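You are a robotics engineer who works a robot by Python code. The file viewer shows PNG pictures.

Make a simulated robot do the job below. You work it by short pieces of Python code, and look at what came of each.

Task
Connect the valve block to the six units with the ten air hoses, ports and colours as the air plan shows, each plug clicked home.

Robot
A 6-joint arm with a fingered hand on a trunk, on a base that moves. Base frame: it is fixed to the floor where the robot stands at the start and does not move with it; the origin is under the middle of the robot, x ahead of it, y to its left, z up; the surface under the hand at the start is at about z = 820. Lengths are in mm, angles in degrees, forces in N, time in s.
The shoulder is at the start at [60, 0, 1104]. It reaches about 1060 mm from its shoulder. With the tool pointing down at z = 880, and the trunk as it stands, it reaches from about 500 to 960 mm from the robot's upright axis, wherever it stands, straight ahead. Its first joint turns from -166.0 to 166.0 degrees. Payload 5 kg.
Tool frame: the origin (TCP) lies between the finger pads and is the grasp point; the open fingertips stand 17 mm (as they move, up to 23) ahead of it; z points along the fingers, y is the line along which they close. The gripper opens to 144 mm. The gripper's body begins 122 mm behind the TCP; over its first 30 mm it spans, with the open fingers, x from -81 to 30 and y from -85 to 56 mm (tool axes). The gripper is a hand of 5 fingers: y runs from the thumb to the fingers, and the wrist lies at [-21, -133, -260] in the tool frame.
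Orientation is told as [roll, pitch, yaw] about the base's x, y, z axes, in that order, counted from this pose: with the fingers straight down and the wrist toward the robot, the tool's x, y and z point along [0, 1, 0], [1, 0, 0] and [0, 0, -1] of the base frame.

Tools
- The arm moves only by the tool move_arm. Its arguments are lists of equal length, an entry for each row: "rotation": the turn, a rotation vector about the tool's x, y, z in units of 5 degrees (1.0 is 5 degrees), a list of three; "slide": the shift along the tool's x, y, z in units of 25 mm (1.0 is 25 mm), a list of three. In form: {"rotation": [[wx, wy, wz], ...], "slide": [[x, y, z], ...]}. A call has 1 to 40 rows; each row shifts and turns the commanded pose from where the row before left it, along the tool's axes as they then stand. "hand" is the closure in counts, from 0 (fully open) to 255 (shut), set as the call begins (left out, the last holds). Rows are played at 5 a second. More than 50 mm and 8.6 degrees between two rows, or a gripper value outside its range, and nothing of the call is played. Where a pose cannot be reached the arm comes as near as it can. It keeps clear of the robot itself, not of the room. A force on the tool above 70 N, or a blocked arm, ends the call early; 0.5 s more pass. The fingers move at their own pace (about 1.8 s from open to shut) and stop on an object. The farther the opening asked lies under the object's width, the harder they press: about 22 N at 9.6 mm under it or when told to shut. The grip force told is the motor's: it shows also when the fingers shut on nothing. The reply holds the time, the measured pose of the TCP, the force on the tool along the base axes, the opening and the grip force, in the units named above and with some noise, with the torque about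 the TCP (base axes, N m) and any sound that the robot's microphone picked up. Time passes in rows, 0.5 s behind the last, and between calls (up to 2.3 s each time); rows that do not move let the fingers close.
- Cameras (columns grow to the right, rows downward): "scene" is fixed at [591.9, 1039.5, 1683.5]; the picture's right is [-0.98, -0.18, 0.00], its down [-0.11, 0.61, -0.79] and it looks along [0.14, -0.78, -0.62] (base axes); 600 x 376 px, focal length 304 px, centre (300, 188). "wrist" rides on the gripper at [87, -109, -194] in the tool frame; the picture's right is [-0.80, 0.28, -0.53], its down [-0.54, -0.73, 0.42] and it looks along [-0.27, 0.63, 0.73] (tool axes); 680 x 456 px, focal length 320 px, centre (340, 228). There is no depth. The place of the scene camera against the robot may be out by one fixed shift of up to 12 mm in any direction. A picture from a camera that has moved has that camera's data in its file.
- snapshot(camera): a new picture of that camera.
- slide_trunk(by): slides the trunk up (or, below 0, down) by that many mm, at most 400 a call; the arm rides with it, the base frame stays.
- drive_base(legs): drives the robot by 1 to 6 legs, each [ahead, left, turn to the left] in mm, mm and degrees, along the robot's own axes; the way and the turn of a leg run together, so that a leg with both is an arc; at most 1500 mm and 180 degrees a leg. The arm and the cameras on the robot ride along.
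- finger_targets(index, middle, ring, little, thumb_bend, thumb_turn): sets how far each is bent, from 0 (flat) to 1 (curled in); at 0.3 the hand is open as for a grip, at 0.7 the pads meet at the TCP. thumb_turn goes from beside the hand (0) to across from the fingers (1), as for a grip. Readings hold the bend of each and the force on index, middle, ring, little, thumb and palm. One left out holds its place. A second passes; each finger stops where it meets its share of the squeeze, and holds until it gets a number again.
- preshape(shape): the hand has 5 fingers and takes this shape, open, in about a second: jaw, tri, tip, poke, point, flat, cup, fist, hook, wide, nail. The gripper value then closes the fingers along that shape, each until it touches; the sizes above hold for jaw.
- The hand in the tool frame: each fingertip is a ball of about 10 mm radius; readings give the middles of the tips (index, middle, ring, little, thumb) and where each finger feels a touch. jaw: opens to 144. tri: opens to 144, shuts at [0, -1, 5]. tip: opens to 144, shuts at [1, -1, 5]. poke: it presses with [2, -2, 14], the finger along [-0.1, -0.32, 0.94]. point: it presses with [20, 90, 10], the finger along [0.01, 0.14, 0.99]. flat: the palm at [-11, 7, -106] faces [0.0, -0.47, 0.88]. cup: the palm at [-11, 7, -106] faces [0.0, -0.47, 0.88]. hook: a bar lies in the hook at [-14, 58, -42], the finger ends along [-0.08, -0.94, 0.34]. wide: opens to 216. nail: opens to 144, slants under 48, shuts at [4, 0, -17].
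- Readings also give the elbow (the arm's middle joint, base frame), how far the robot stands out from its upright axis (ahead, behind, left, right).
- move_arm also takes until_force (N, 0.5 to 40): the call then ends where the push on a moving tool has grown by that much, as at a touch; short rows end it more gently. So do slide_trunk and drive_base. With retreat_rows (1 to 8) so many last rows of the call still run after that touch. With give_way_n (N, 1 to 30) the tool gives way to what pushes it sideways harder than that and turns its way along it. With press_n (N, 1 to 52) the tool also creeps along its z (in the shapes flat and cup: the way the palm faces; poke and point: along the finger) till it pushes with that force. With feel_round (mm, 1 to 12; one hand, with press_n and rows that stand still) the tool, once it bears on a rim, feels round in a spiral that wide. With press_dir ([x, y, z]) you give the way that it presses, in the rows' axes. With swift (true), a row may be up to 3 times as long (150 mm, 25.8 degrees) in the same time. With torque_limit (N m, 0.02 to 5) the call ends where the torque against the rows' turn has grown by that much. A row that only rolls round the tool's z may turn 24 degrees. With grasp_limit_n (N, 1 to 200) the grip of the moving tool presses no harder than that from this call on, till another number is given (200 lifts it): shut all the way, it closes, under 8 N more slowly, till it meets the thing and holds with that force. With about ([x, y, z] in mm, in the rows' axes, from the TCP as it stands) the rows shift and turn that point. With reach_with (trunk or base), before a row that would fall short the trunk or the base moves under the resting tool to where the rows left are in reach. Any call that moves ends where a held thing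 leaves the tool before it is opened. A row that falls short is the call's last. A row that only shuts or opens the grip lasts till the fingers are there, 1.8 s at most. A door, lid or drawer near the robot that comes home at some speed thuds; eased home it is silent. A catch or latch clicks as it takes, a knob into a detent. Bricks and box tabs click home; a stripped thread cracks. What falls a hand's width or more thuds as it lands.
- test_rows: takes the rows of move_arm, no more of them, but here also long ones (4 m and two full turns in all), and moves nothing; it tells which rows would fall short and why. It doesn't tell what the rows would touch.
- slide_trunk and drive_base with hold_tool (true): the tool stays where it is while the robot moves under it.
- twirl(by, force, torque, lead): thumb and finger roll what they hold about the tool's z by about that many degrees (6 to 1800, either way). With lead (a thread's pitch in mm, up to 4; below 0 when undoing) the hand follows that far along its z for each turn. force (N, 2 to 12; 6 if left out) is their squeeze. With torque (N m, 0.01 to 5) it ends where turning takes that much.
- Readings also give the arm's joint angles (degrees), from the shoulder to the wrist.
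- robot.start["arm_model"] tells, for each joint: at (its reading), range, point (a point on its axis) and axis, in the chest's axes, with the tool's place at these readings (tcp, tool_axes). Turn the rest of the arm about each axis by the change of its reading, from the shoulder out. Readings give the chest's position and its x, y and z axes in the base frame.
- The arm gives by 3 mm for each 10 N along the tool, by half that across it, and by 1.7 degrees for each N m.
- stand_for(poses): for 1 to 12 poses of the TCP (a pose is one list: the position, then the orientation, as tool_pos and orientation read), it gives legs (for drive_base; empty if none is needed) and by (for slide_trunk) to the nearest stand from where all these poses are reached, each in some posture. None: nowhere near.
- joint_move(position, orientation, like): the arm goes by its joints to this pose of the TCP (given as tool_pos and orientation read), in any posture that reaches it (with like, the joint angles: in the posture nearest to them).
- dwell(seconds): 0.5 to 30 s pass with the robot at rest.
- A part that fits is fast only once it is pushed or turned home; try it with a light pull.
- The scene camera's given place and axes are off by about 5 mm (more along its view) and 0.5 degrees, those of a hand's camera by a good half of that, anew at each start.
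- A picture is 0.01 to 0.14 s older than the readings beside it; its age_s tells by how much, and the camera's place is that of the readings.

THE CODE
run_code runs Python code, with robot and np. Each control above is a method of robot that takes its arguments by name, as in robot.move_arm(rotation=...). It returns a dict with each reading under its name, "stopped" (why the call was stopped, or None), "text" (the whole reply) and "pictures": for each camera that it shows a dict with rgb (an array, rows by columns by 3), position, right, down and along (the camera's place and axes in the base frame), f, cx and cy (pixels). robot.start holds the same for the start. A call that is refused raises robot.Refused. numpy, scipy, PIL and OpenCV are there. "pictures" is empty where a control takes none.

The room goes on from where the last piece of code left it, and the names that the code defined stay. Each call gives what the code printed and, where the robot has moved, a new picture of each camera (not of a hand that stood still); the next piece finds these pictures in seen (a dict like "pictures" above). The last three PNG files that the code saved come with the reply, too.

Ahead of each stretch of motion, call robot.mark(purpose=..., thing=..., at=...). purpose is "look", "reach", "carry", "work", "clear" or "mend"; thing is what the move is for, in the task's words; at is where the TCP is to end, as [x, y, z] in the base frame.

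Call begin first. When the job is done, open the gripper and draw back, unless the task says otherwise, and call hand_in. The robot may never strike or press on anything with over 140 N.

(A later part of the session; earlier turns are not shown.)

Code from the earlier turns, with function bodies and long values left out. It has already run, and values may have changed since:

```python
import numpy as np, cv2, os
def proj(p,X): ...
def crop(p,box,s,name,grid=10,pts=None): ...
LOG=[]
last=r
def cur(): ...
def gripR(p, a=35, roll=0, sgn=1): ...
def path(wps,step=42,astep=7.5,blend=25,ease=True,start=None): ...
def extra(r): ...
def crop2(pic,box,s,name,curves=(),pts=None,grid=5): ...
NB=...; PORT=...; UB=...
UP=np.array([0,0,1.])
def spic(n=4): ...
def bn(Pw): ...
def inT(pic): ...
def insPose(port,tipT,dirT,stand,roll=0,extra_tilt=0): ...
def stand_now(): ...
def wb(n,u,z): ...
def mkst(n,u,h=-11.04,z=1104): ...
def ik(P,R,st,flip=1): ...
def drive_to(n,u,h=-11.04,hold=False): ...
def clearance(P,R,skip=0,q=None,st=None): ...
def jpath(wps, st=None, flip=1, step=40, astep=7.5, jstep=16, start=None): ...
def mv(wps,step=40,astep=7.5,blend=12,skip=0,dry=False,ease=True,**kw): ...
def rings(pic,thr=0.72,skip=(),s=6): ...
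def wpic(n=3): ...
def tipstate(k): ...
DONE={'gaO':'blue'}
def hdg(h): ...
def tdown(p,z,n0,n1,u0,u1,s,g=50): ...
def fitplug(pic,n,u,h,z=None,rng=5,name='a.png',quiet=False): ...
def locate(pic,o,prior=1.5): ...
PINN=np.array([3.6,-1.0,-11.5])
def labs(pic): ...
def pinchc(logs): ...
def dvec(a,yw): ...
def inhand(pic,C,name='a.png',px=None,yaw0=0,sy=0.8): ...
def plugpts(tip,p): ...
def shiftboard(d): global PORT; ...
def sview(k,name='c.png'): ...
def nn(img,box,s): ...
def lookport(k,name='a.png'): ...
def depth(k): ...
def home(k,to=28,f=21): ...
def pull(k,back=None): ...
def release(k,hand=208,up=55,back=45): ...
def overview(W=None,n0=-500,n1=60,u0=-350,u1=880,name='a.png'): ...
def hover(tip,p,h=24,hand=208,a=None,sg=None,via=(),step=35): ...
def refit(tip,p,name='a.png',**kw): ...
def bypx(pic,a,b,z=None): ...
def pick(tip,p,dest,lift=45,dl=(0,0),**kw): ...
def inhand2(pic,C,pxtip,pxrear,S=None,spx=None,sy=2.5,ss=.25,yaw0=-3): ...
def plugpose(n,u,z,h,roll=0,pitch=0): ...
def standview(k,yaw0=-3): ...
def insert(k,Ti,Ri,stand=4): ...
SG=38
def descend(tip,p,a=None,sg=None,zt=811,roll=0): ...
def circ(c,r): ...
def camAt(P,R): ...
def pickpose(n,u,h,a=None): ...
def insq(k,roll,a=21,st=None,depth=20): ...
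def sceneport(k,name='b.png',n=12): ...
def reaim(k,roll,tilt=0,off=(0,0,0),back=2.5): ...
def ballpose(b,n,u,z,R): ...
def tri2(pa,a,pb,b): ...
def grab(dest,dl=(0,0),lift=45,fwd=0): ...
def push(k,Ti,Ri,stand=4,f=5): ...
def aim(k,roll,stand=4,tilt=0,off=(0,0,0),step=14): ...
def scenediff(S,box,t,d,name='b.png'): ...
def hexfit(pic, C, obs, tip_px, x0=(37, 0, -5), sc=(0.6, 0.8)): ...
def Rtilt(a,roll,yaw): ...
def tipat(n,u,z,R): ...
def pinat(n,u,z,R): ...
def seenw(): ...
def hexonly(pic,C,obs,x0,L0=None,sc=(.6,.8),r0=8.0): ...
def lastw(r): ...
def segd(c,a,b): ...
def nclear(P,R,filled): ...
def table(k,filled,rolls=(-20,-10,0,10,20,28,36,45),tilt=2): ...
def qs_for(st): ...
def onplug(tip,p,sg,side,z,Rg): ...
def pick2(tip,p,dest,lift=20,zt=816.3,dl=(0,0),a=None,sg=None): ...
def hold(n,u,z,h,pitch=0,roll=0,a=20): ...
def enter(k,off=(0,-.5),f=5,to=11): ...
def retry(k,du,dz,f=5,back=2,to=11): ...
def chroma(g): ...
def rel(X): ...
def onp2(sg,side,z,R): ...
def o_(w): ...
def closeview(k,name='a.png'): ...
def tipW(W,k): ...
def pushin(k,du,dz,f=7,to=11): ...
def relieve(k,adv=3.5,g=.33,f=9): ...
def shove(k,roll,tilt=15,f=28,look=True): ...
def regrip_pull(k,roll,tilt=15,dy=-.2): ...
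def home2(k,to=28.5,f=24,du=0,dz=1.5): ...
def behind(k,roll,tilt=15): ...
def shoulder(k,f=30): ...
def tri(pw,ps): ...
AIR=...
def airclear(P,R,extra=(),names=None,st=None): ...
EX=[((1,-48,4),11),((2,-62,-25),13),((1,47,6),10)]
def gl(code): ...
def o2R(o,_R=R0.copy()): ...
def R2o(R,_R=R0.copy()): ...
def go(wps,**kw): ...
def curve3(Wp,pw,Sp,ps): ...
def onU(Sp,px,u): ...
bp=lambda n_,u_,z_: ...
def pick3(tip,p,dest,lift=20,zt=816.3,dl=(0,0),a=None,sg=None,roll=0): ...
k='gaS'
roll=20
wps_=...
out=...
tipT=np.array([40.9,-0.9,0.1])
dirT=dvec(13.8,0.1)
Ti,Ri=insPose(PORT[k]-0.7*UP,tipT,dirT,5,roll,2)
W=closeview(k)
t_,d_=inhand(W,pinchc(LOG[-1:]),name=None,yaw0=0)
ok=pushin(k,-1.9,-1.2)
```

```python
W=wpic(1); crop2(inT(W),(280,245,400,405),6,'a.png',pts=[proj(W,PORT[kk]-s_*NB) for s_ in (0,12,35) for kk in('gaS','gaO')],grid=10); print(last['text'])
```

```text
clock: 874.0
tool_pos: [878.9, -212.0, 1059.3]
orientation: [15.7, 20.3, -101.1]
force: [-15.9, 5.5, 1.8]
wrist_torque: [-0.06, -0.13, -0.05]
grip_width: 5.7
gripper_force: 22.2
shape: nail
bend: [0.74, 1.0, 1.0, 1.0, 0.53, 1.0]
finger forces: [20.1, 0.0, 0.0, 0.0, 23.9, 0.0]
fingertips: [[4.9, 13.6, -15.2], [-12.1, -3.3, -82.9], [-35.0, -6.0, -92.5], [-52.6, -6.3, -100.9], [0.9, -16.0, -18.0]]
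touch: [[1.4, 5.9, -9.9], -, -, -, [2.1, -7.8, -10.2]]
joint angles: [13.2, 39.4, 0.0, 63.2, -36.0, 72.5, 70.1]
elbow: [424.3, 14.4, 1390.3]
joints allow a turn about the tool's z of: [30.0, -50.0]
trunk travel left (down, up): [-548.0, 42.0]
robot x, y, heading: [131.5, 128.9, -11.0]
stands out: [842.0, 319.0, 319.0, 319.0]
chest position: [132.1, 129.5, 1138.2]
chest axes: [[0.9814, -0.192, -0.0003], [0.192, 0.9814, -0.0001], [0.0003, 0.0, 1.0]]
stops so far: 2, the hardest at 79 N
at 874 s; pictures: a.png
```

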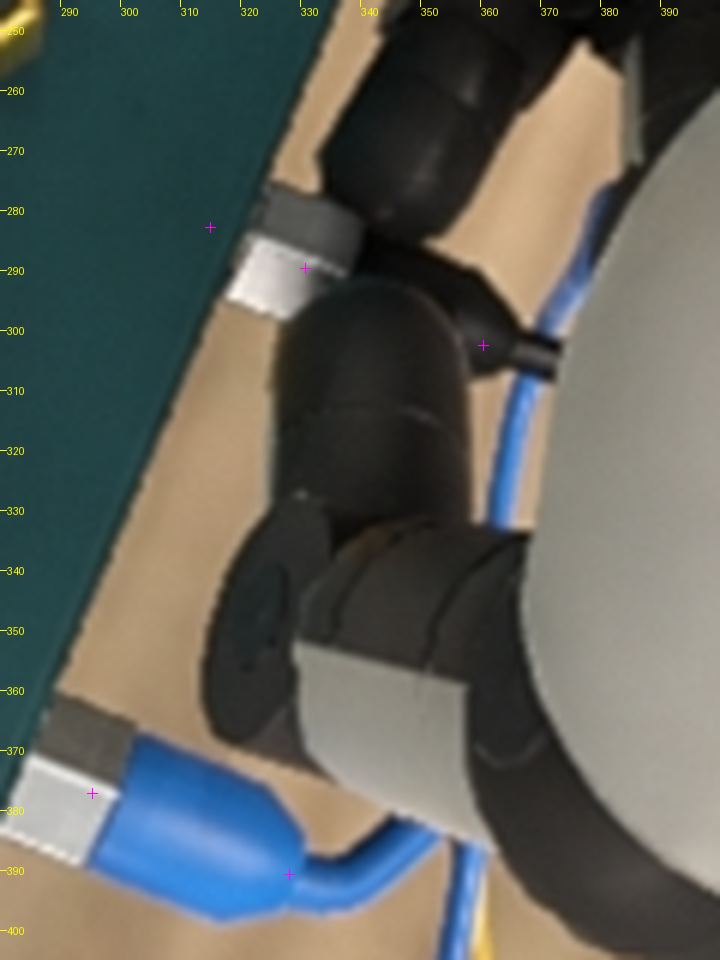

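```python
s=relieve(k,adv=5,f=10); print('snap',s,last['finger forces'],last['touch'])
W=wpic(1); crop2(inT(W),(280,245,400,405),6,'a.png',pts=[proj(W,PORT[kk]-s_*NB) for s_ in (0,12,35) for kk in('gaS','gaO')],grid=10)
```

```text
>> heard: snap ; stops so far: 2, the hardest at 79 N
   tip [25.2  0.4  0.5] F [-17.6   0.3   0.9]
snap True [20.5, 0.0, 0.0, 0.0, 21.9, 0.0] [[1.8, 6.0, -10.5], None, None, None, [1.6, -8.4, -9.5]]
at 875 s; pictures: scene, wrist, a.png
```

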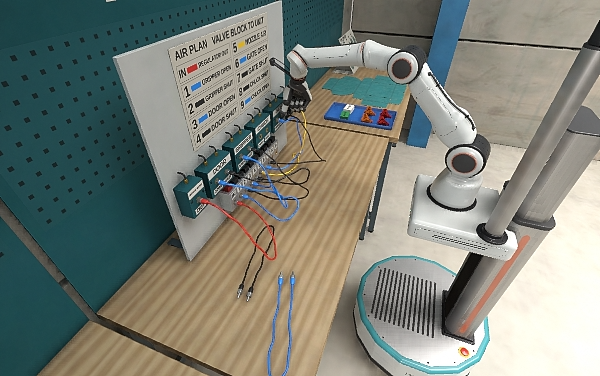

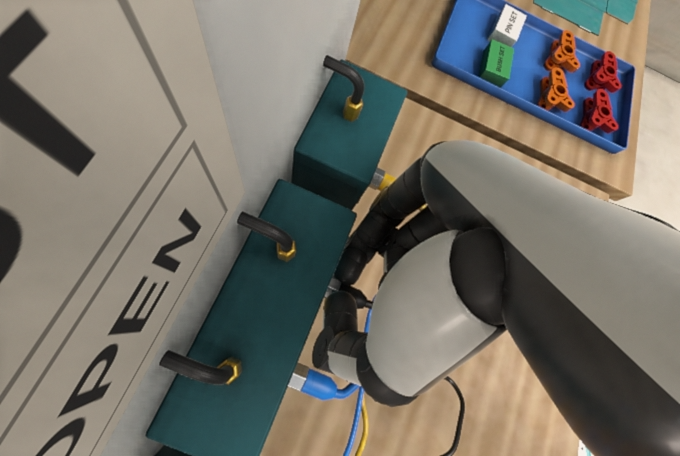

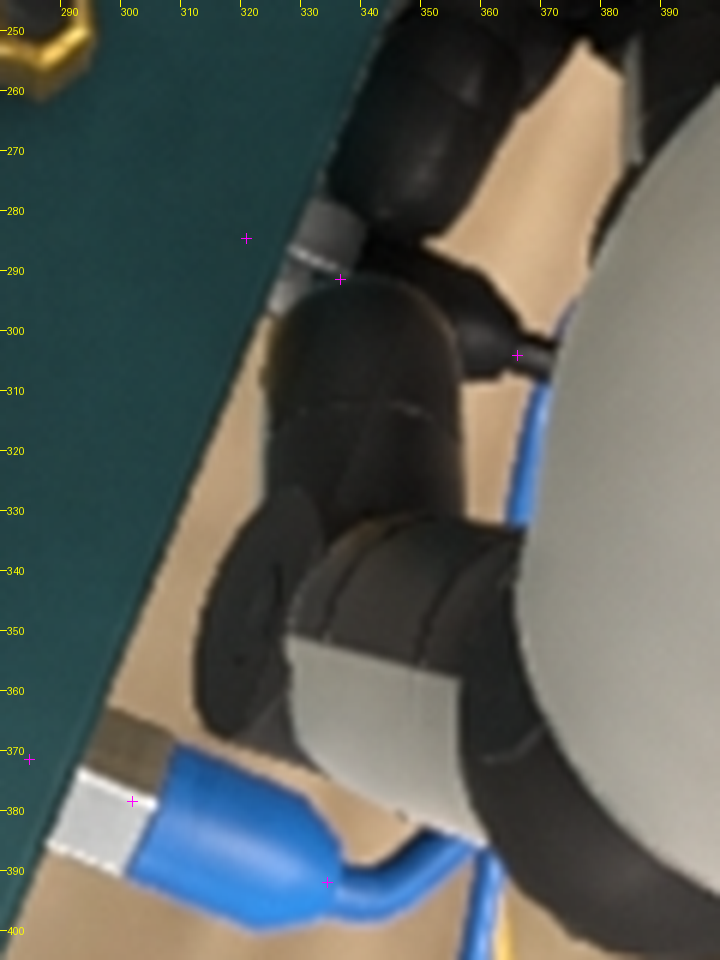

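```python
ok=pull(k)
if ok:
    wp=release(k,up=50,back=65)
    r=go(wp,step=25,blend=10,quiet=True); print(bn(cur()[0]),r['force'])
S=spic(12); crop(S,(185,180,325,376),6,'a.png',grid=10); tdown(S,826,-500,60,280,920,2).save('b.png'); print(DONE)
```

```text
>> stops so far: 2, the hardest at 79 N
   tip [24.1 -0.4  1. ] F [ 5.1 -0.7 -0.8]
   pull holds 5.1
   >> stops so far: 2, the hardest at 79 N
   open 10.9 [0.0, 0.0, 0.1, 0.1, 0.0, 0.0] [0.8, 0.4, -0.5]
   >> stops so far: 2, the hardest at 79 N
[ -84.6  -100.64 1107.1 ] [-0.3, -0.4, -0.1]
{'gaO': 'blue', 'v1': 'blue', 'v2': 'black', 'reg': 'red', 'v3': 'blue', 'v4': 'black', 'vIN': 'red', 'doO': 'blue', 'grS': 'black', 'grO': 'blue', 'doS': 'black', 'v5': 'yellow', 'v6': 'blue', 'noz': 'yellow', 'v7': 'black', 'gaS': 'black'}
at 879 s; pictures: scene, wrist, a.png, b.png
```

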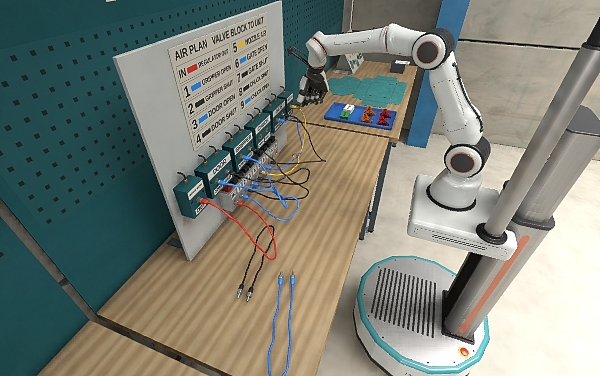

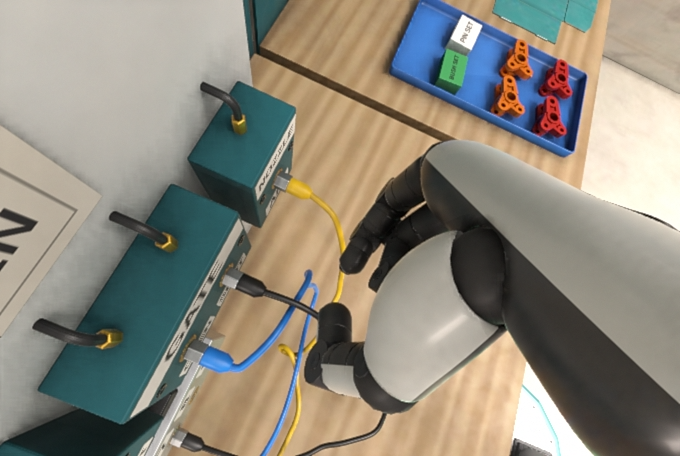

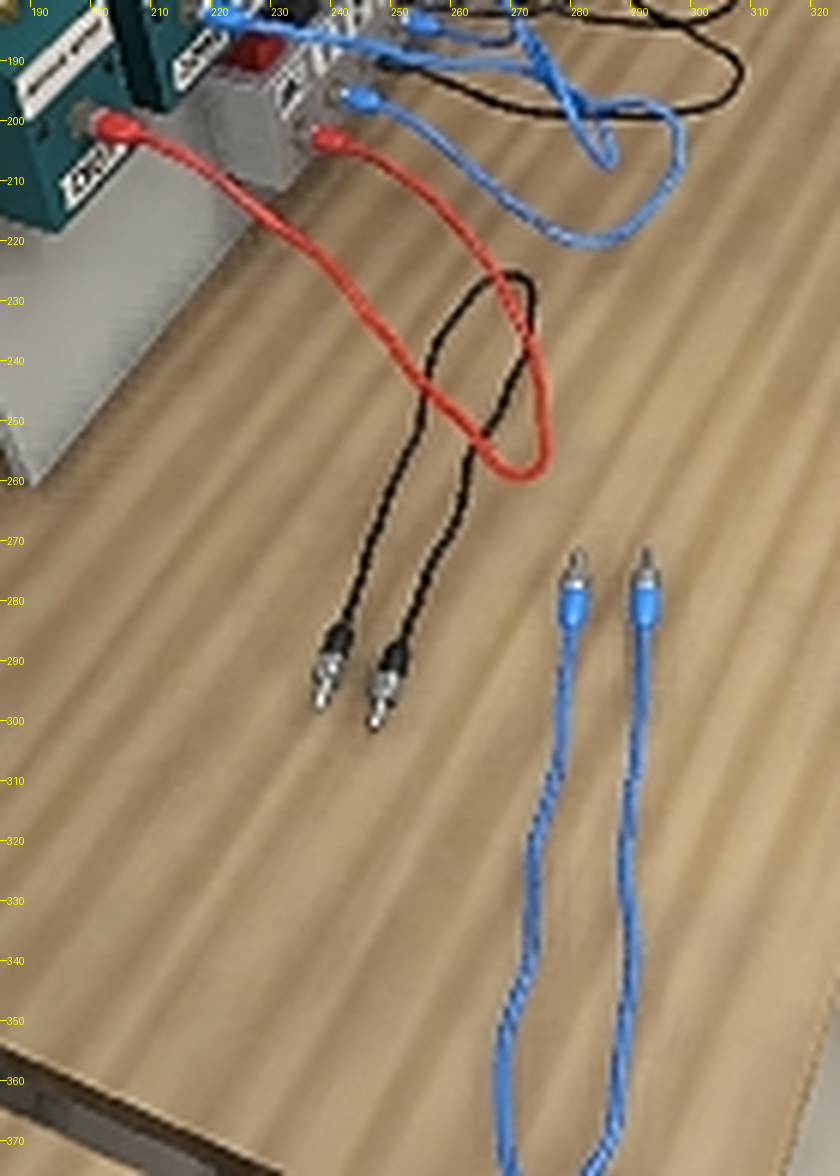

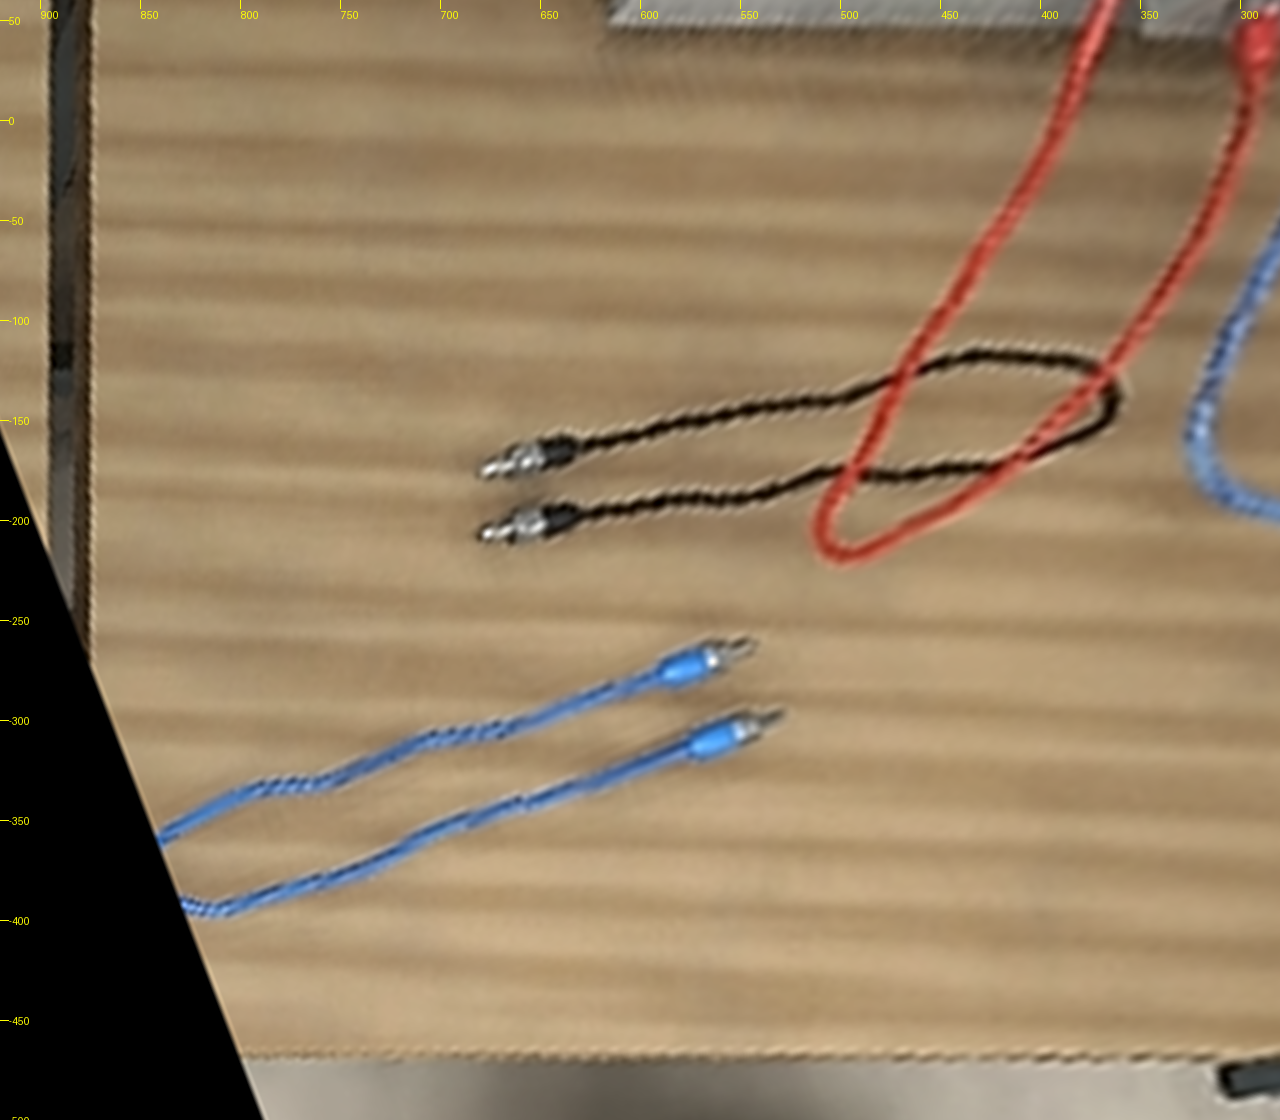

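```python
_extra0=extra
def extra(r):
    return ' ; '.join(x for x in _extra0(r).split(' ; ') if x.strip()!='stops so far: 2, the hardest at 79 N')
print({kk:bn(v).round(0).tolist() for kk,v in PORT.items()})
K4a=fitplug(S,-170,655,101,name=None); K4b=fitplug(S,-203,655,100,name=None); B4a=fitplug(S,-269,568,-72,name=None); B4b=fitplug(S,-306,553,-70,name=None)
TH2=np.array([0,-46.9,4.6]); tT,dT=np.array([41,-1,0.]),dvec(14,0)
print('chO',[(ro,nclear(*insPose(PORT['chO'],tT,dT,-18,ro,2),['chS','grS'])[0]) for ro in(-25,-15,-8,0,8)])
print('chS',[(ro,nclear(*insPose(PORT['chS'],tT,dT,-18,ro,2),['gaO','grS'])[0]) for ro in(0,10,20)])
print('v8',[(ro,nclear(*insPose(PORT['v8'],tT,dT,-18,ro,2),['v7','v6','gaO','gaS'])[0],clearance(*insPose(PORT['v8'],tT,dT,-18,ro,2),2)) for ro in(10,15,20,28)])
print('v9',[(ro,nclear(*insPose(PORT['v9'],tT,dT,-18,ro,2),['v7','v8','gaO','gaS','chS'])[0]) for ro in(10,15,20,28)])
def jq(PR,st_):
    q_=ik(*PR,st_,1); return None if q_ is None else q_.round(0)[[0,3,4,5,6]].astype(int).tolist()
for bu in(450,530,618):
    st_=mkst(-811,bu,z=1138)
    print(bu,'sweep',jq(ballpose(TH2,-183,629,834.5,gripR(hdg(100),12,-8)),st_),'pick',jq(pickpose(-170,655,101,12),st_),'out',jq(hold(-190,770,900,95,a=12),st_),'up',jq(hold(-250,780,1200,70,20,a=12),st_),'top',jq(hold(-330,700,1480,20,20,a=12),st_))
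```

```text
{'vIN': [-0.0, 377.0, 916.0], 'v1': [0.0, 335.0, 916.0], 'v2': [0.0, 293.0, 916.0], 'v3': [-0.0, 251.0, 916.0], 'v4': [-0.0, 210.0, 916.0], 'v5': [-0.0, 168.0, 916.0], 'v6': [0.0, 126.0, 916.0], 'v7': [0.0, 84.0, 916.0], 'v8': [0.0, 42.0, 916.0], 'v9': [0.0, 0.0, 916.0], 'reg': [-0.0, 553.0, 1071.0], 'doO': [-0.0, 453.0, 1071.0], 'doS': [-0.0, 394.0, 1071.0], 'grO': [-0.0, 293.0, 1071.0], 'grS': [-0.0, 234.0, 1071.0], 'chO': [-0.0, 134.0, 1071.0], 'chS': [-0.0, 74.0, 1071.0], 'gaO': [-0.0, -26.0, 1071.0], 'gaS': [-0.0, -86.0, 1071.0], 'noz': [-0.0, -181.0, 1071.0]}
plug middle n,u,heading [-168.4  655.7  109. ] score 10.18
plug middle n,u,heading [-201.3  654.   105.3] score 11.58
plug middle n,u,heading [-280.6  596.9  -67.5] score 16.98
plug middle n,u,heading [-316.5  583.4  -68.7] score 17.02
chO [(-25, (12, 'grS', 5)), (-15, (16, 'chS', 2)), (-8, (11, 'chS', 2)), (0, (6, 'chS', 2)), (8, (2, 'chS', 2))]
chS [(0, (40, 'gaO', 4)), (10, (28, 'gaO', 4)), (20, (17, 'gaO', 4))]
v8 [(10, (0, 'v7', 3), (np.float64(-2.1), ('units', 17))), (15, (3, 'v7', 3), (np.float64(3.6), ('units', 17))), (20, (7, 'v7', 3), (np.float64(7.5), ('units', 17))), (28, (12, 'v7', 3), (np.float64(10.0), ('units', 17)))]
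v9 [(10, (0, 'v8', 3)), (15, (3, 'v8', 3)), (20, (7, 'v8', 3)), (28, (11, 'gaO', 16))]
450 sweep [-10, 116, 143, 21, -147] pick [-11, 114, 126, 14, -126] out [-28, 112, -77, 6, 100] up [-35, 116, -40, 34, 79] top [-54, 70, -96, 130, 72]
530 sweep [-1, 117, 124, 25, -139] pick [-2, 116, 109, 19, -120] out [-19, 118, 153, 2, -135] up [-25, 122, -24, 30, 60] top [-46, 80, -89, 121, 73]
618 sweep [10, 116, 106, 30, -132] pick [9, 115, 93, 25, -116] out [-8, 122, 106, 9, -100] up [-11, 126, 0, 29, 29] top [-34, 87, -79, 110, 69]
at 879 s; pictures: none, as the robot has not moved
```

```python
wps_=[o_(hold(-210,-70,1150,12,0,12,a=16)),o_(hold(-320,30,1140,45,0,0,a=15))]
if mv(wps_,blend=30,dry=True):
    robot.mark(purpose='reach',thing='last black hose, its plug',at=pickpose(-168,655,105,12)[0].round().tolist())
    r=mv(wps_,blend=30,hand=125,quiet=True)
    r=drive_to(-811,615)
    W=wpic(2); S=spic(8); crop(W,(0,0,680,456),2,'a.png',grid=50)
```

```text
CHECK True 9 rows; qmin [ 10. -26.   0.  82. -36.  39.  42.] qmax [ 16.  23.   0. 135. -28.  68.  67.] dq 9.0 clear (np.float64(94.2), ('units', 1)) row 0
CHECK True 9 rows; qmin [ 10. -26.   0.  82. -36.  39.  42.] qmax [ 16.  23.   0. 135. -28.  68.  67.] dq 9.0 clear (np.float64(94.2), ('units', 1)) row 0
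clock: 884.4 | tool_pos: [703.7, 443.4, 1128.8] | orientation: [14.7, -0.2, -56.5] | force: [0.0, 0.3, 0.3] | wrist_torque: [0.0, 0.03, 0.0] | grip_width: 73.0 | gripper_force: 0.2 | finger forces: [0.1, 0.0, 0.1, 0.0, 0.0, 0.0] | fingertips: [[-0.1, 46.9, 5.4], [-12.1, -5.0, -67.5], [-35.5, -10.0, -78.5], [-52.0, -12.2, -88.2], [0.5, -48.8, 4.8]]
  base [237.2, 621.4, -11.4] [-805.21  612.8     0.  ] [9.7, -25.5, 0.0, 134.9, -29.2, 39.2, 42.3]
at 884 s; pictures: scene, wrist, a.png
```

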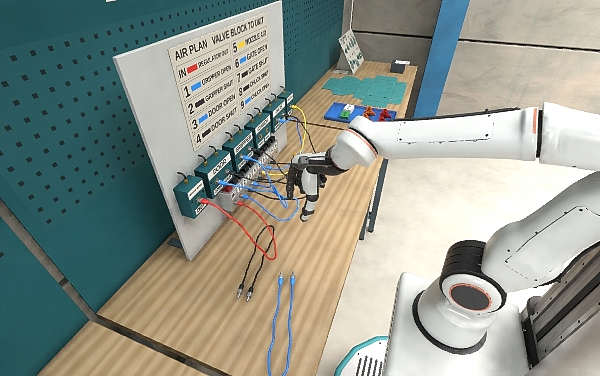

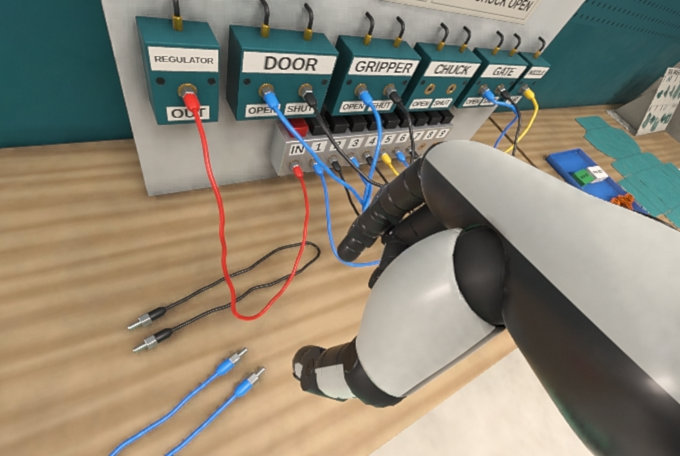

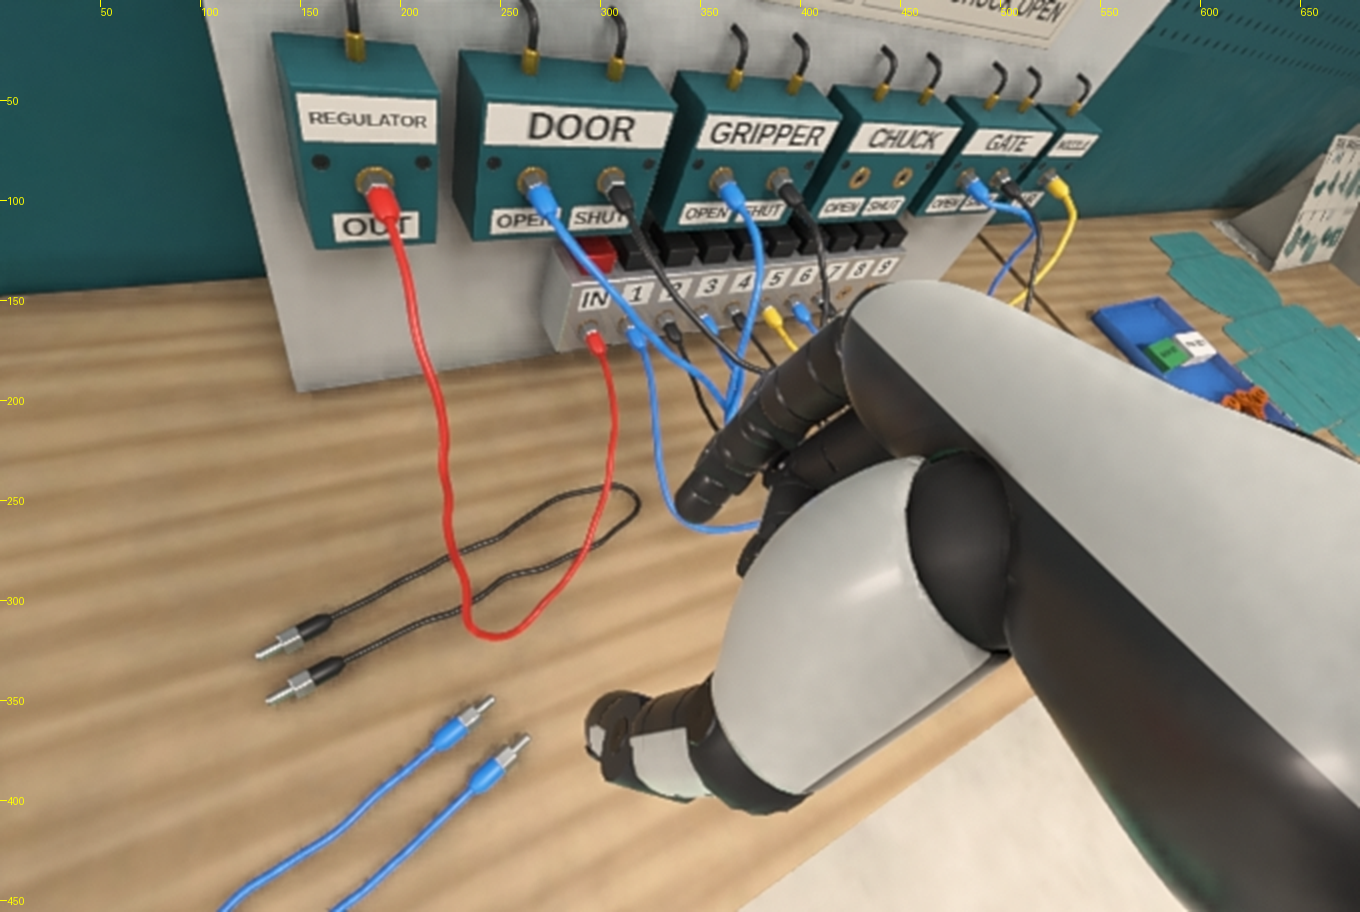

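```python
o=rings(W,0.7,skip=DONE); print(locate(W,o) if o else None)
def fp(a,b,nm=None):
    t1,p1=bypx(W,a,b); return fitplug(W,*bn(t1-26*p1)[:2],np.degrees(np.arctan2(p1@UB,p1@NB)),rng=2.5,name=nm)
K4a=fp((128,328.5),(165.5,309)); K4b=fp((133,350.5),(172,330)); B4a=fp((246,349),(215.5,374.5)); B4b=fp((264,368),(234.5,396))
o1=curve3(W,[(196,112),(205,145),(213,180),(221,215),(223,250),(229,280),(233,305),(240,317),(252,317),(265,308),(285,285),(298,257),(306,225),(306,195)],S,[(207,202.5),(218,208),(228,215),(239,223),(248,235),(256,245),(264,252.5),(269,258),(273,259),(276,254),(275.5,245),(273,236),(268,226),(261,216),(252,208),(243,204)])
```

```text
chO [ 0.2 -0.8] 0.74
[ 0.43 -0.15  1.03]
by pixels: middle [-169.1  659.6  827.5] heading 102.6 len 50.3
plug middle n,u,heading [-170.4  659.6  100.8] score 11.98
by pixels: middle [-202.1  658.8  827.5] heading 100.6 len 50.6
plug middle n,u,heading [-203.9  658.5   98.8] score 12.12
by pixels: middle [-271.5  573.4  827.5] heading -71.5 len 51.3
plug middle n,u,heading [-272.6  572.5  -70.1] score 14.79
by pixels: middle [-307.6  558.4  827.5] heading -70.4 len 51.7
plug middle n,u,heading [-308.4  558.6  -70.6] score 14.22
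(196, 112) [([-31.0, 552.0, 1067.0], 0.4)]
(205, 145) [([-74.0, 554.0, 1056.0], 0.3)]
(213, 180) [([-111.0, 555.0, 1036.0], 0.6), ([-187.0, 577.0, 1126.0], 0.1)]
(221, 215) [([-142.0, 554.0, 1008.0], 0.3), ([-214.0, 579.0, 1115.0], 0.4)]
(223, 250) [([-170.0, 559.0, 973.0], 0.3), ([-237.0, 583.0, 1099.0], 0.0)]
(229, 280) [([-195.0, 558.0, 936.0], 0.4), ([-251.0, 581.0, 1069.0], 0.2)]
(233, 305) [([-221.0, 559.0, 912.0], 0.1), ([-261.0, 579.0, 1032.0], 0.1)]
(240, 317) [([-234.0, 553.0, 894.0], 0.0), ([-260.0, 568.0, 984.0], 0.0)]
(252, 317) [([-238.0, 538.0, 890.0], 0.1), ([-239.0, 538.0, 892.0], 0.1), ([-246.0, 543.0, 919.0], 0.1)]
(265, 308) [([-214.0, 501.0, 827.0], 0.1), ([-215.0, 501.0, 829.0], 0.1), ([-232.0, 516.0, 890.0], 0.0)]
(285, 285) [([-138.0, 406.0, 684.0], 0.3), ([-207.0, 474.0, 883.0], 0.1)]
(298, 257) [([-42.0, 311.0, 592.0], 0.0), ([-174.0, 441.0, 897.0], 0.1)]
(306, 225) [([70.0, 225.0, 552.0], 0.6), ([70.0, 225.0, 552.0], 0.6), ([-130.0, 410.0, 913.0], 0.0)]
(306, 195) [([135.0, 212.0, 614.0], 0.8), ([-78.0, 390.0, 924.0], 0.1)]
at 884 s; pictures: none, as the robot has not moved
```

```python
AIR['R']=[(-31,552,1067),(-74,554,1056),(-111,555,1036),(-142,554,1008),(-170,559,973),(-195,558,936),(-221,559,912),(-234,553,894),(-238,538,890),(-232,516,890),(-207,474,883),(-174,441,897),(-130,410,913),(-78,390,924)]
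for tl in(6,12,18):
    Rs=gripR(hdg(101),tl,-7)
    print(tl,[(airclear(*ballpose(TH2,n_,u_,834.5,Rs),names=['R'])['R'],jq(ballpose(TH2,n_,u_,834.5,Rs),stand_now())) for n_,u_ in((-182,631),(-240,636))],airclear(*pickpose(-170,659.6,101,tl),names=['R']),jq(pickpose(-170,659.6,101,tl),stand_now()))
Rs=gripR(hdg(101),10,-7)
wps_=[o_(hold(-260,690,1050,82,0,0,a=14)),o_(ballpose(TH2,-200,690,915,Rs)),ballpose(TH2,-183,636,862,Rs)]
for P_,R_ in path(jpath(wps_),36,7.5,30,True): print(bn(P_).round(0),jq((P_,R_),stand_now()),airclear(P_,R_,extra=EX,names=['R']))
print(mv(wps_,step=36,blend=30,dry=True))
```

```text
6 [((-10, 15), [6, 117, 117, 23, -140]), ((-7, 14), [6, 128, 126, 27, -152])] {'R': (0, 15)} [4, 117, 107, 18, -127]
12 [((-23, 15), [9, 116, 103, 29, -129]), ((-11, 14), [10, 126, 111, 32, -140])] {'R': (-11, 15)} [7, 116, 95, 24, -117]
18 [((-32, 15), [12, 113, 94, 36, -122]), ((-7, 15), [13, 124, 100, 38, -132])] {'R': (-21, 15)} [10, 114, 87, 31, -112]
[-309.  540. 1121.] [9, 135, -25, 37, 37] {'R': (161, 22)}
[-300.  567. 1106.] [8, 135, -17, 34, 28] {'R': (137, 22)}
[-290.  596. 1090.] [6, 135, -9, 30, 19] {'R': (118, 22)}
[-280.  625. 1074.] [4, 135, -1, 27, 10] {'R': (110, 22)}
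[-270.  654. 1058.] [1, 134, 6, 23, 2] {'R': (114, 22)}
[-255.  677. 1037.] [0, 133, 19, 20, -13] {'R': (112, 12)}
[-234.  690. 1013.] [0, 130, 37, 19, -36] {'R': (86, 13)}
[-211.  693.  987.] [1, 127, 56, 20, -60] {'R': (64, 13)}
[-188.  695.  961.] [2, 124, 73, 20, -81] {'R': (53, 14)}
[-166.  692.  935.] [2, 122, 89, 20, -101] {'R': (37, 14)}
[-150.  677.  907.] [3, 120, 99, 22, -116] {'R': (22, 14)}
[-141.  655.  883.] [6, 118, 102, 24, -123] {'R': (5, 15)}
[-138.  644.  872.] [7, 117, 102, 26, -125] {'R': (-9, 15)}
CHECK True 13 rows; qmin [  -0.  -24.    0.  117.  -25.   19. -125.] qmax [  9.  29.   0. 135. 102.  37.  37.] dq 24.0 clear (np.float64(55.1), ('table', 1)) row 12
True
at 884 s; pictures: scene, wrist
```

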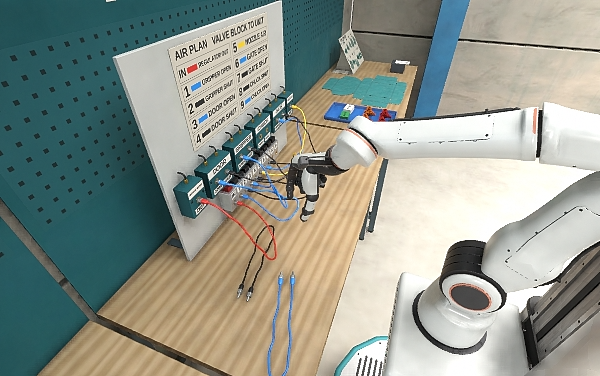

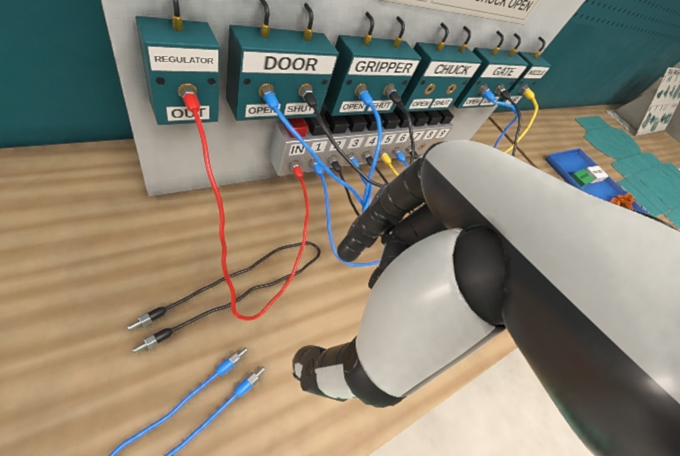

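```python
COL='black'; k='v8'
Rs=gripR(hdg(101),9,-7)
wps_=[o_(hold(-260,690,1050,82,0,0,a=14)),o_(ballpose(TH2,-200,690,915,Rs)),ballpose(TH2,-183,635,856,Rs)]
robot.mark(purpose='reach',thing='black hose plugs, to part them',at=ballpose(TH2,-182,632,834.5,Rs)[0].round().tolist())
r=mv(wps_,step=30,blend=30,still=1,quiet=True); P,R=cur(); print(bn(P+R@np.array(r['fingertips'][4])),bn(P+R@np.array(r['fingertips'][0])),r['force'])
W=wpic(2); K4a=fitplug(W,-170.4,659.6,101,rng=2.5,name=None); K4b=fitplug(W,-203.9,658.5,99,rng=2.5,name=None)
crop2(W,(220,230,400,440),5,'a.png',plugpts(*K4a)+plugpts(*K4b),pts=[proj(W,wb(-182.5,632,834.5))],grid=10)
```

```text
CHECK True 15 rows; qmin [  -1.  -24.    0.  117.  -25.   19. -128.] qmax [  9.  30.   0. 135. 105.  37.  37.] dq 22.0 clear (np.float64(49.1), ('table', 1)) row 14
[-183.03  637.75  853.79] [-89.61 655.55 864.44] [0.2, -0.2, 1.1]
plug middle n,u,heading [-170.1  660.   100.8] score 9.99
plug middle n,u,heading [-202.6  659.4  102. ] score 10.51
at 888 s; pictures: scene, wrist, a.png
```

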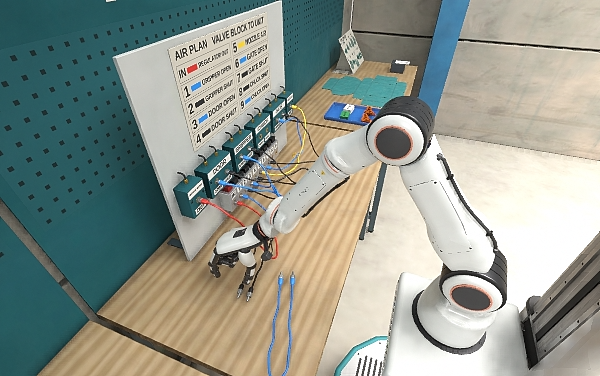

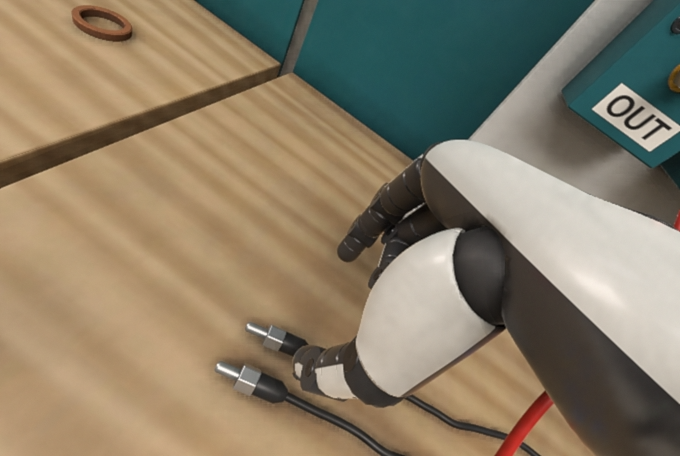

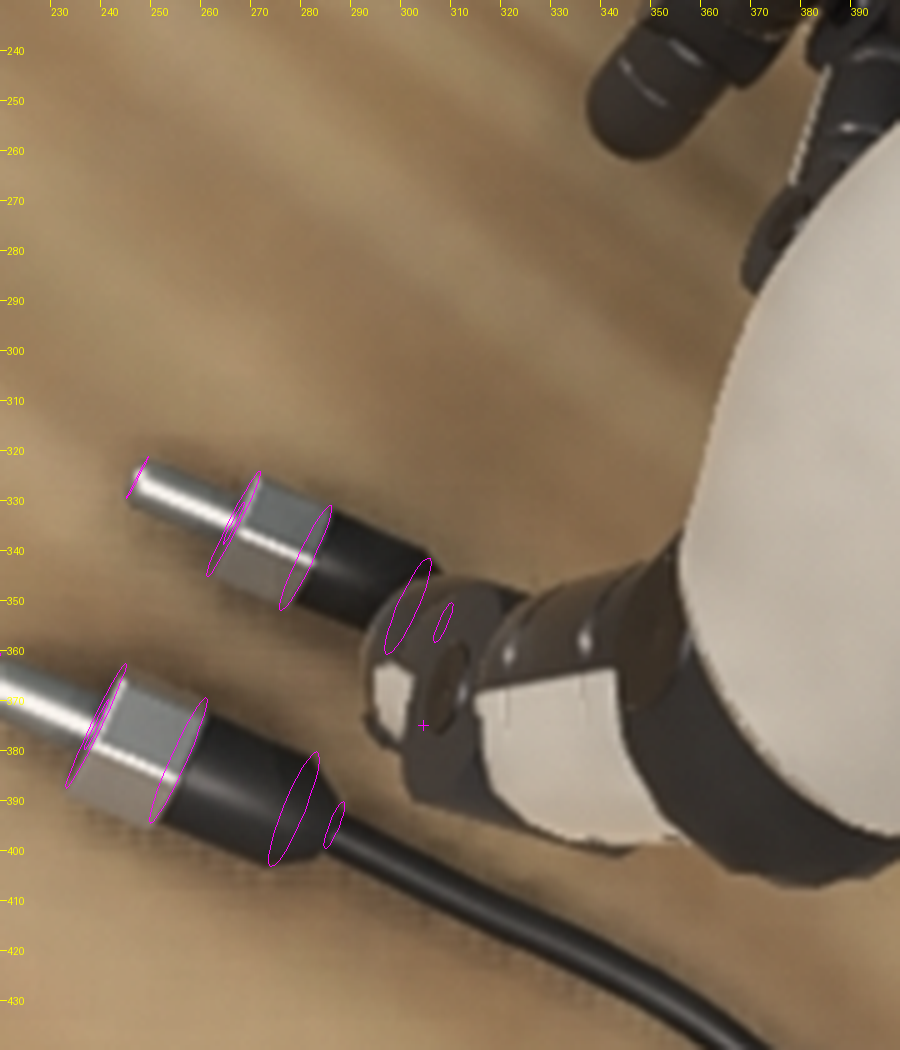

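```python
THc=np.array(last['fingertips'][4])
robot.mark(purpose='work',thing='front black plug, slide it aside',at=ballpose(THc,-240,640,834.5,Rs)[0].round().tolist())
r=go([ballpose(THc,-183,635,834.8,Rs)],step=6,blend=0,ease=False,until_force=4,quiet=True); P,R=cur(); print(bn(P+R@THc),r['force'],r['finger forces'])
r=go([ballpose(THc,-188,640,834.8,Rs),ballpose(THc,-238,638,834.8,Rs)],step=12,blend=3,quiet=True); P,R=cur(); print(bn(P+R@THc),r['force'],r['finger forces'])
tip,p=K4a; Rg=gripR(p,12); T=tip-SG*p-Rg@PINN
robot.mark(purpose='reach',thing='black hose plug',at=T.round().tolist())
r=go([(P+6*NB+14*UP,R),(T+[0,0,36],Rg),(T+[0,0,24],Rg)],step=12,blend=6,hand=208,still=2,quiet=True)
W,tip,p=refit(tip,p); print(r['force'])
```

```text
[-184.29  634.24  834.19] [-0.2, 1.2, 0.4] [0.0, 0.1, 0.0, 0.1, 0.0, 0.0]
[-238.24  638.31  836.48] [-0.1, -0.3, 0.6] [0.2, 0.1, 0.0, 0.0, 0.0, 0.0]
plug middle n,u,heading [-170.   659.2  100.7] score 10.0
[0.5, 0.3, 0.9]
at 892 s; pictures: scene, wrist, a.png
```

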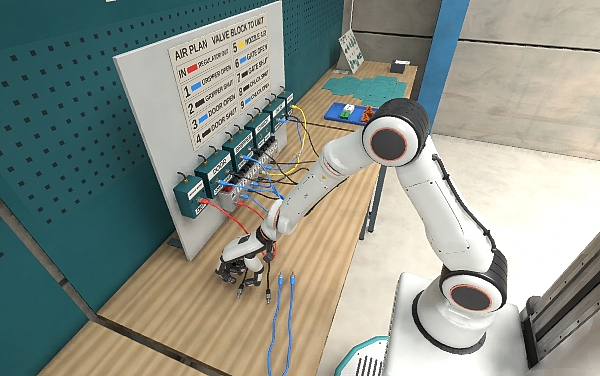

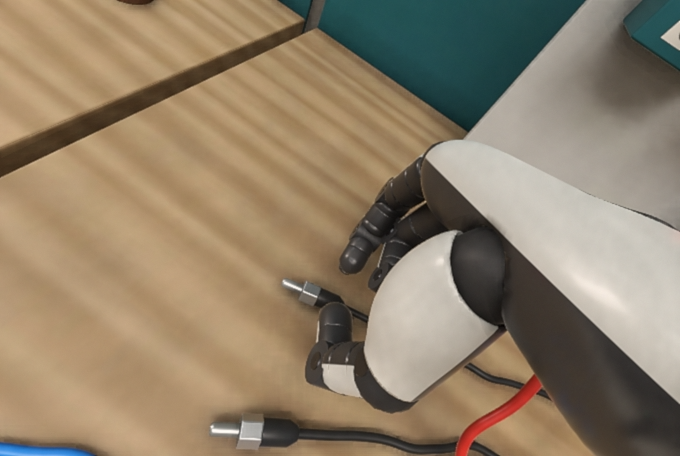

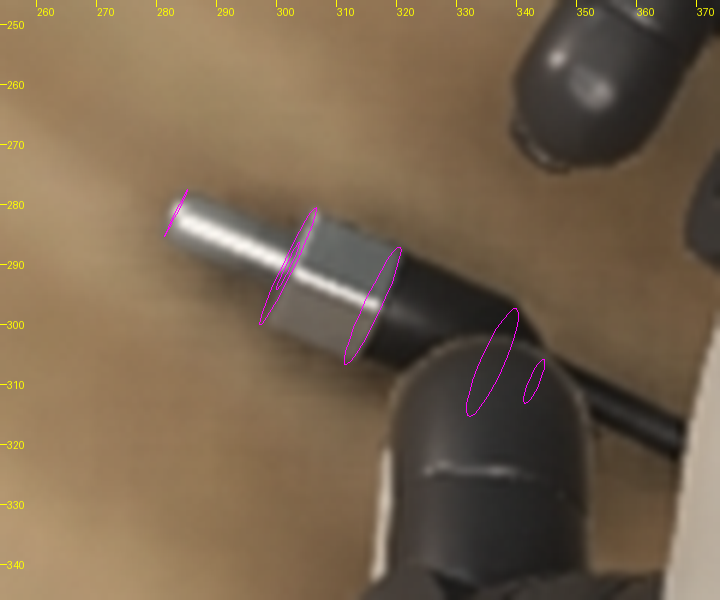

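```python
r=pick3(tip,p,'v8',lift=22,zt=816.3,dl=(-3,18),a=14)
W=wpic(2); t_,d_=inhand(W,pinchc(LOG[-1:]),yaw0=0)
wps_=[o_(hold(-185,745,890,104,18,0,a=15)),o_(hold(-215,790,1060,88,28,0,a=15)),o_(hold(-265,790,1280,52,22,0,a=15)),o_(hold(-325,730,1480,12,10,0,a=15))]
for P_,R_ in path(jpath(wps_),36,7.5,40,True): print(bn(P_).round(0),jq((P_,R_),stand_now()),airclear(P_,R_,names=['R']))
print(mv(wps_,step=36,blend=40,dry=True))
```

```text
down [-1.14  0.13 -2.  ] [1.1, 0.3, 0.8] [0.0, 0.0, 0.1, 0.0, 1.1, 0.0]
shut 816.9 10.6 [2.9, 0.0, 0.0, 0.0, 2.2, 0.1] [[2.9, 6.1, -13.5], None, None, None, [2.1, -9.4, -12.7]]
up 6.3 [9.1, 0.0, 0.0, 0.0, 9.3, 0.0] [[1.6, 5.2, -9.9], None, None, None, [3.8, -7.9, -9.1]]
in hand: tip [43.6 -1.5 -1.3] station,angle,yaw,dy,dz [41.7 10.6 -0.  -0.2  0.5] C [ 2.7 -1.4 -9.5] score 9.26 px [285.3 268. ] [350.1 299.8]
[-174.  682.  847.] [6, 117, 88, 29, -107] {'R': (11, 15)}
[-179.  713.  864.] [6, 117, 82, 36, -102] {'R': (28, 15)}
[-185.  738.  889.] [5, 118, 80, 41, -98] {'R': (46, 15)}
[-191.  756.  919.] [5, 120, 80, 42, -94] {'R': (66, 14)}
[-197.  767.  952.] [4, 122, 81, 42, -89] {'R': (76, 14)}
[-202.  776.  986.] [3, 125, 81, 40, -83] {'R': (92, 14)}
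[-209.  785. 1021.] [2, 126, 78, 40, -74] {'R': (111, 14)}
[-215.  790. 1055.] [1, 125, 68, 40, -59] {'R': (131, 14)}
[-222.  793. 1090.] [0, 122, 52, 42, -41] {'R': (154, 14)}
[-230.  793. 1125.] [-2, 118, 35, 46, -22] {'R': (177, 13)}
[-238.  793. 1160.] [-5, 115, 19, 49, -3] {'R': (205, 13)}
[-245.  792. 1192.] [-9, 114, 5, 49, 16] {'R': (237, 13)}
[-250.  792. 1217.] [-13, 115, -7, 48, 33] {'R': (267, 13)}
[-255.  792. 1239.] [-17, 117, -19, 47, 50] {'R': (292, 13)}
[-262.  789. 1265.] [-23, 118, -35, 50, 66] {'R': (322, 12)}
[-271.  782. 1297.] [-29, 114, -50, 61, 76] {'R': (358, 2)}
[-281.  772. 1330.] [-34, 108, -60, 76, 76] {'R': (386, 2)}
[-291.  762. 1363.] [-37, 101, -69, 91, 73] {'R': (413, 2)}
[-301.  752. 1395.] [-39, 93, -78, 105, 70] {'R': (442, 2)}
[-311.  742. 1427.] [-40, 85, -86, 118, 66] {'R': (471, 2)}
[-320.  733. 1457.] [-40, 77, -93, 130, 61] {'R': (497, 2)}
[-324.  729. 1469.] [-40, 74, -96, 134, 60] {'R': (508, 2)}
CHECK True 22 rows; qmin [ -40.  -23.    0.   74.  -96.   29. -107.] qmax [  6.  32.   0. 126.  88. 134.  76.] dq 19.0 clear (np.float64(32.1), ('table', 1)) row 0
True
at 897 s; pictures: scene, wrist, a.png
```

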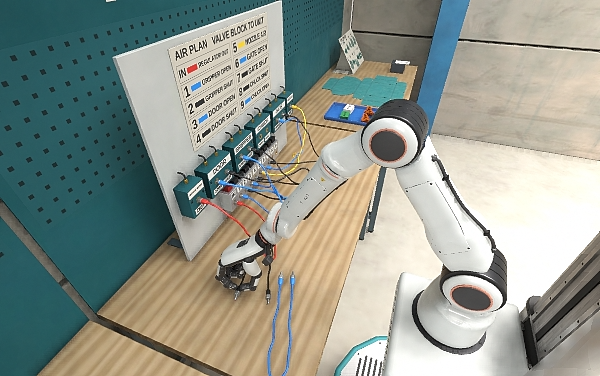

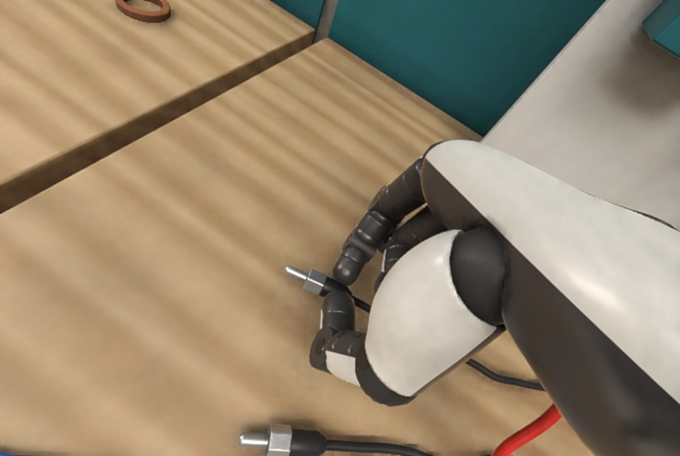

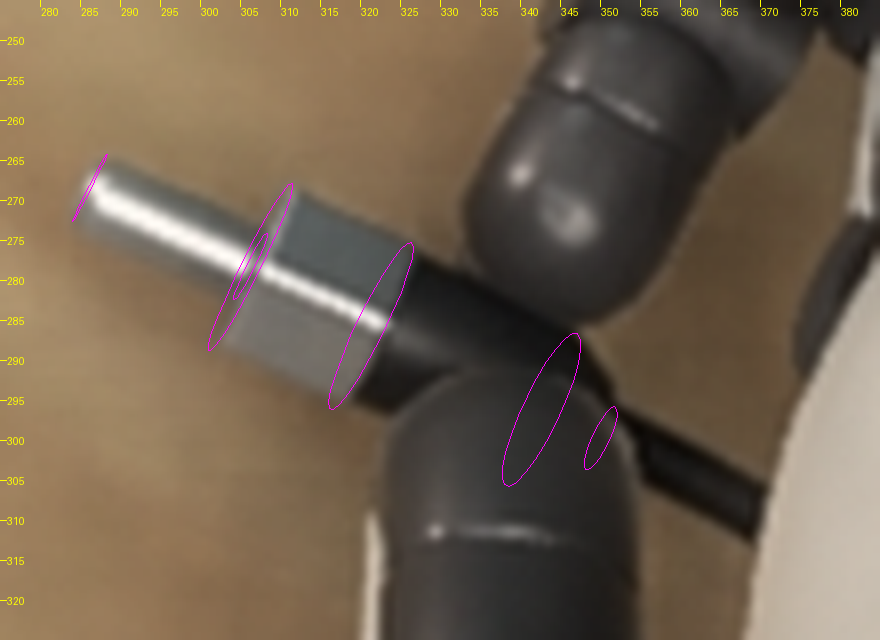

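```python
tipT,dirT=t_,d_
r=mv(wps_[:3],step=34,blend=40,quiet=True); print(r['force'],r['finger forces'],r['touch'],r['grip_width'])
S=spic(4); crop(S,(150,150,350,376),5,'a.png',grid=20)
```

```text
CHECK True 17 rows; qmin [ -25.  -25.    0.  114.  -41.   29. -107.] qmax [  6.  32.   0. 126.  88.  49.  79.] dq 18.0 clear (np.float64(31.6), ('table', 1)) row 0
[0.2, 0.6, -0.3] [11.3, 0.1, 0.0, 0.1, 10.7, 0.0] [[2.2, 5.4, -9.7], None, None, None, [2.7, -8.0, -10.8]] 5.5
at 902 s; pictures: scene, wrist, a.png
```

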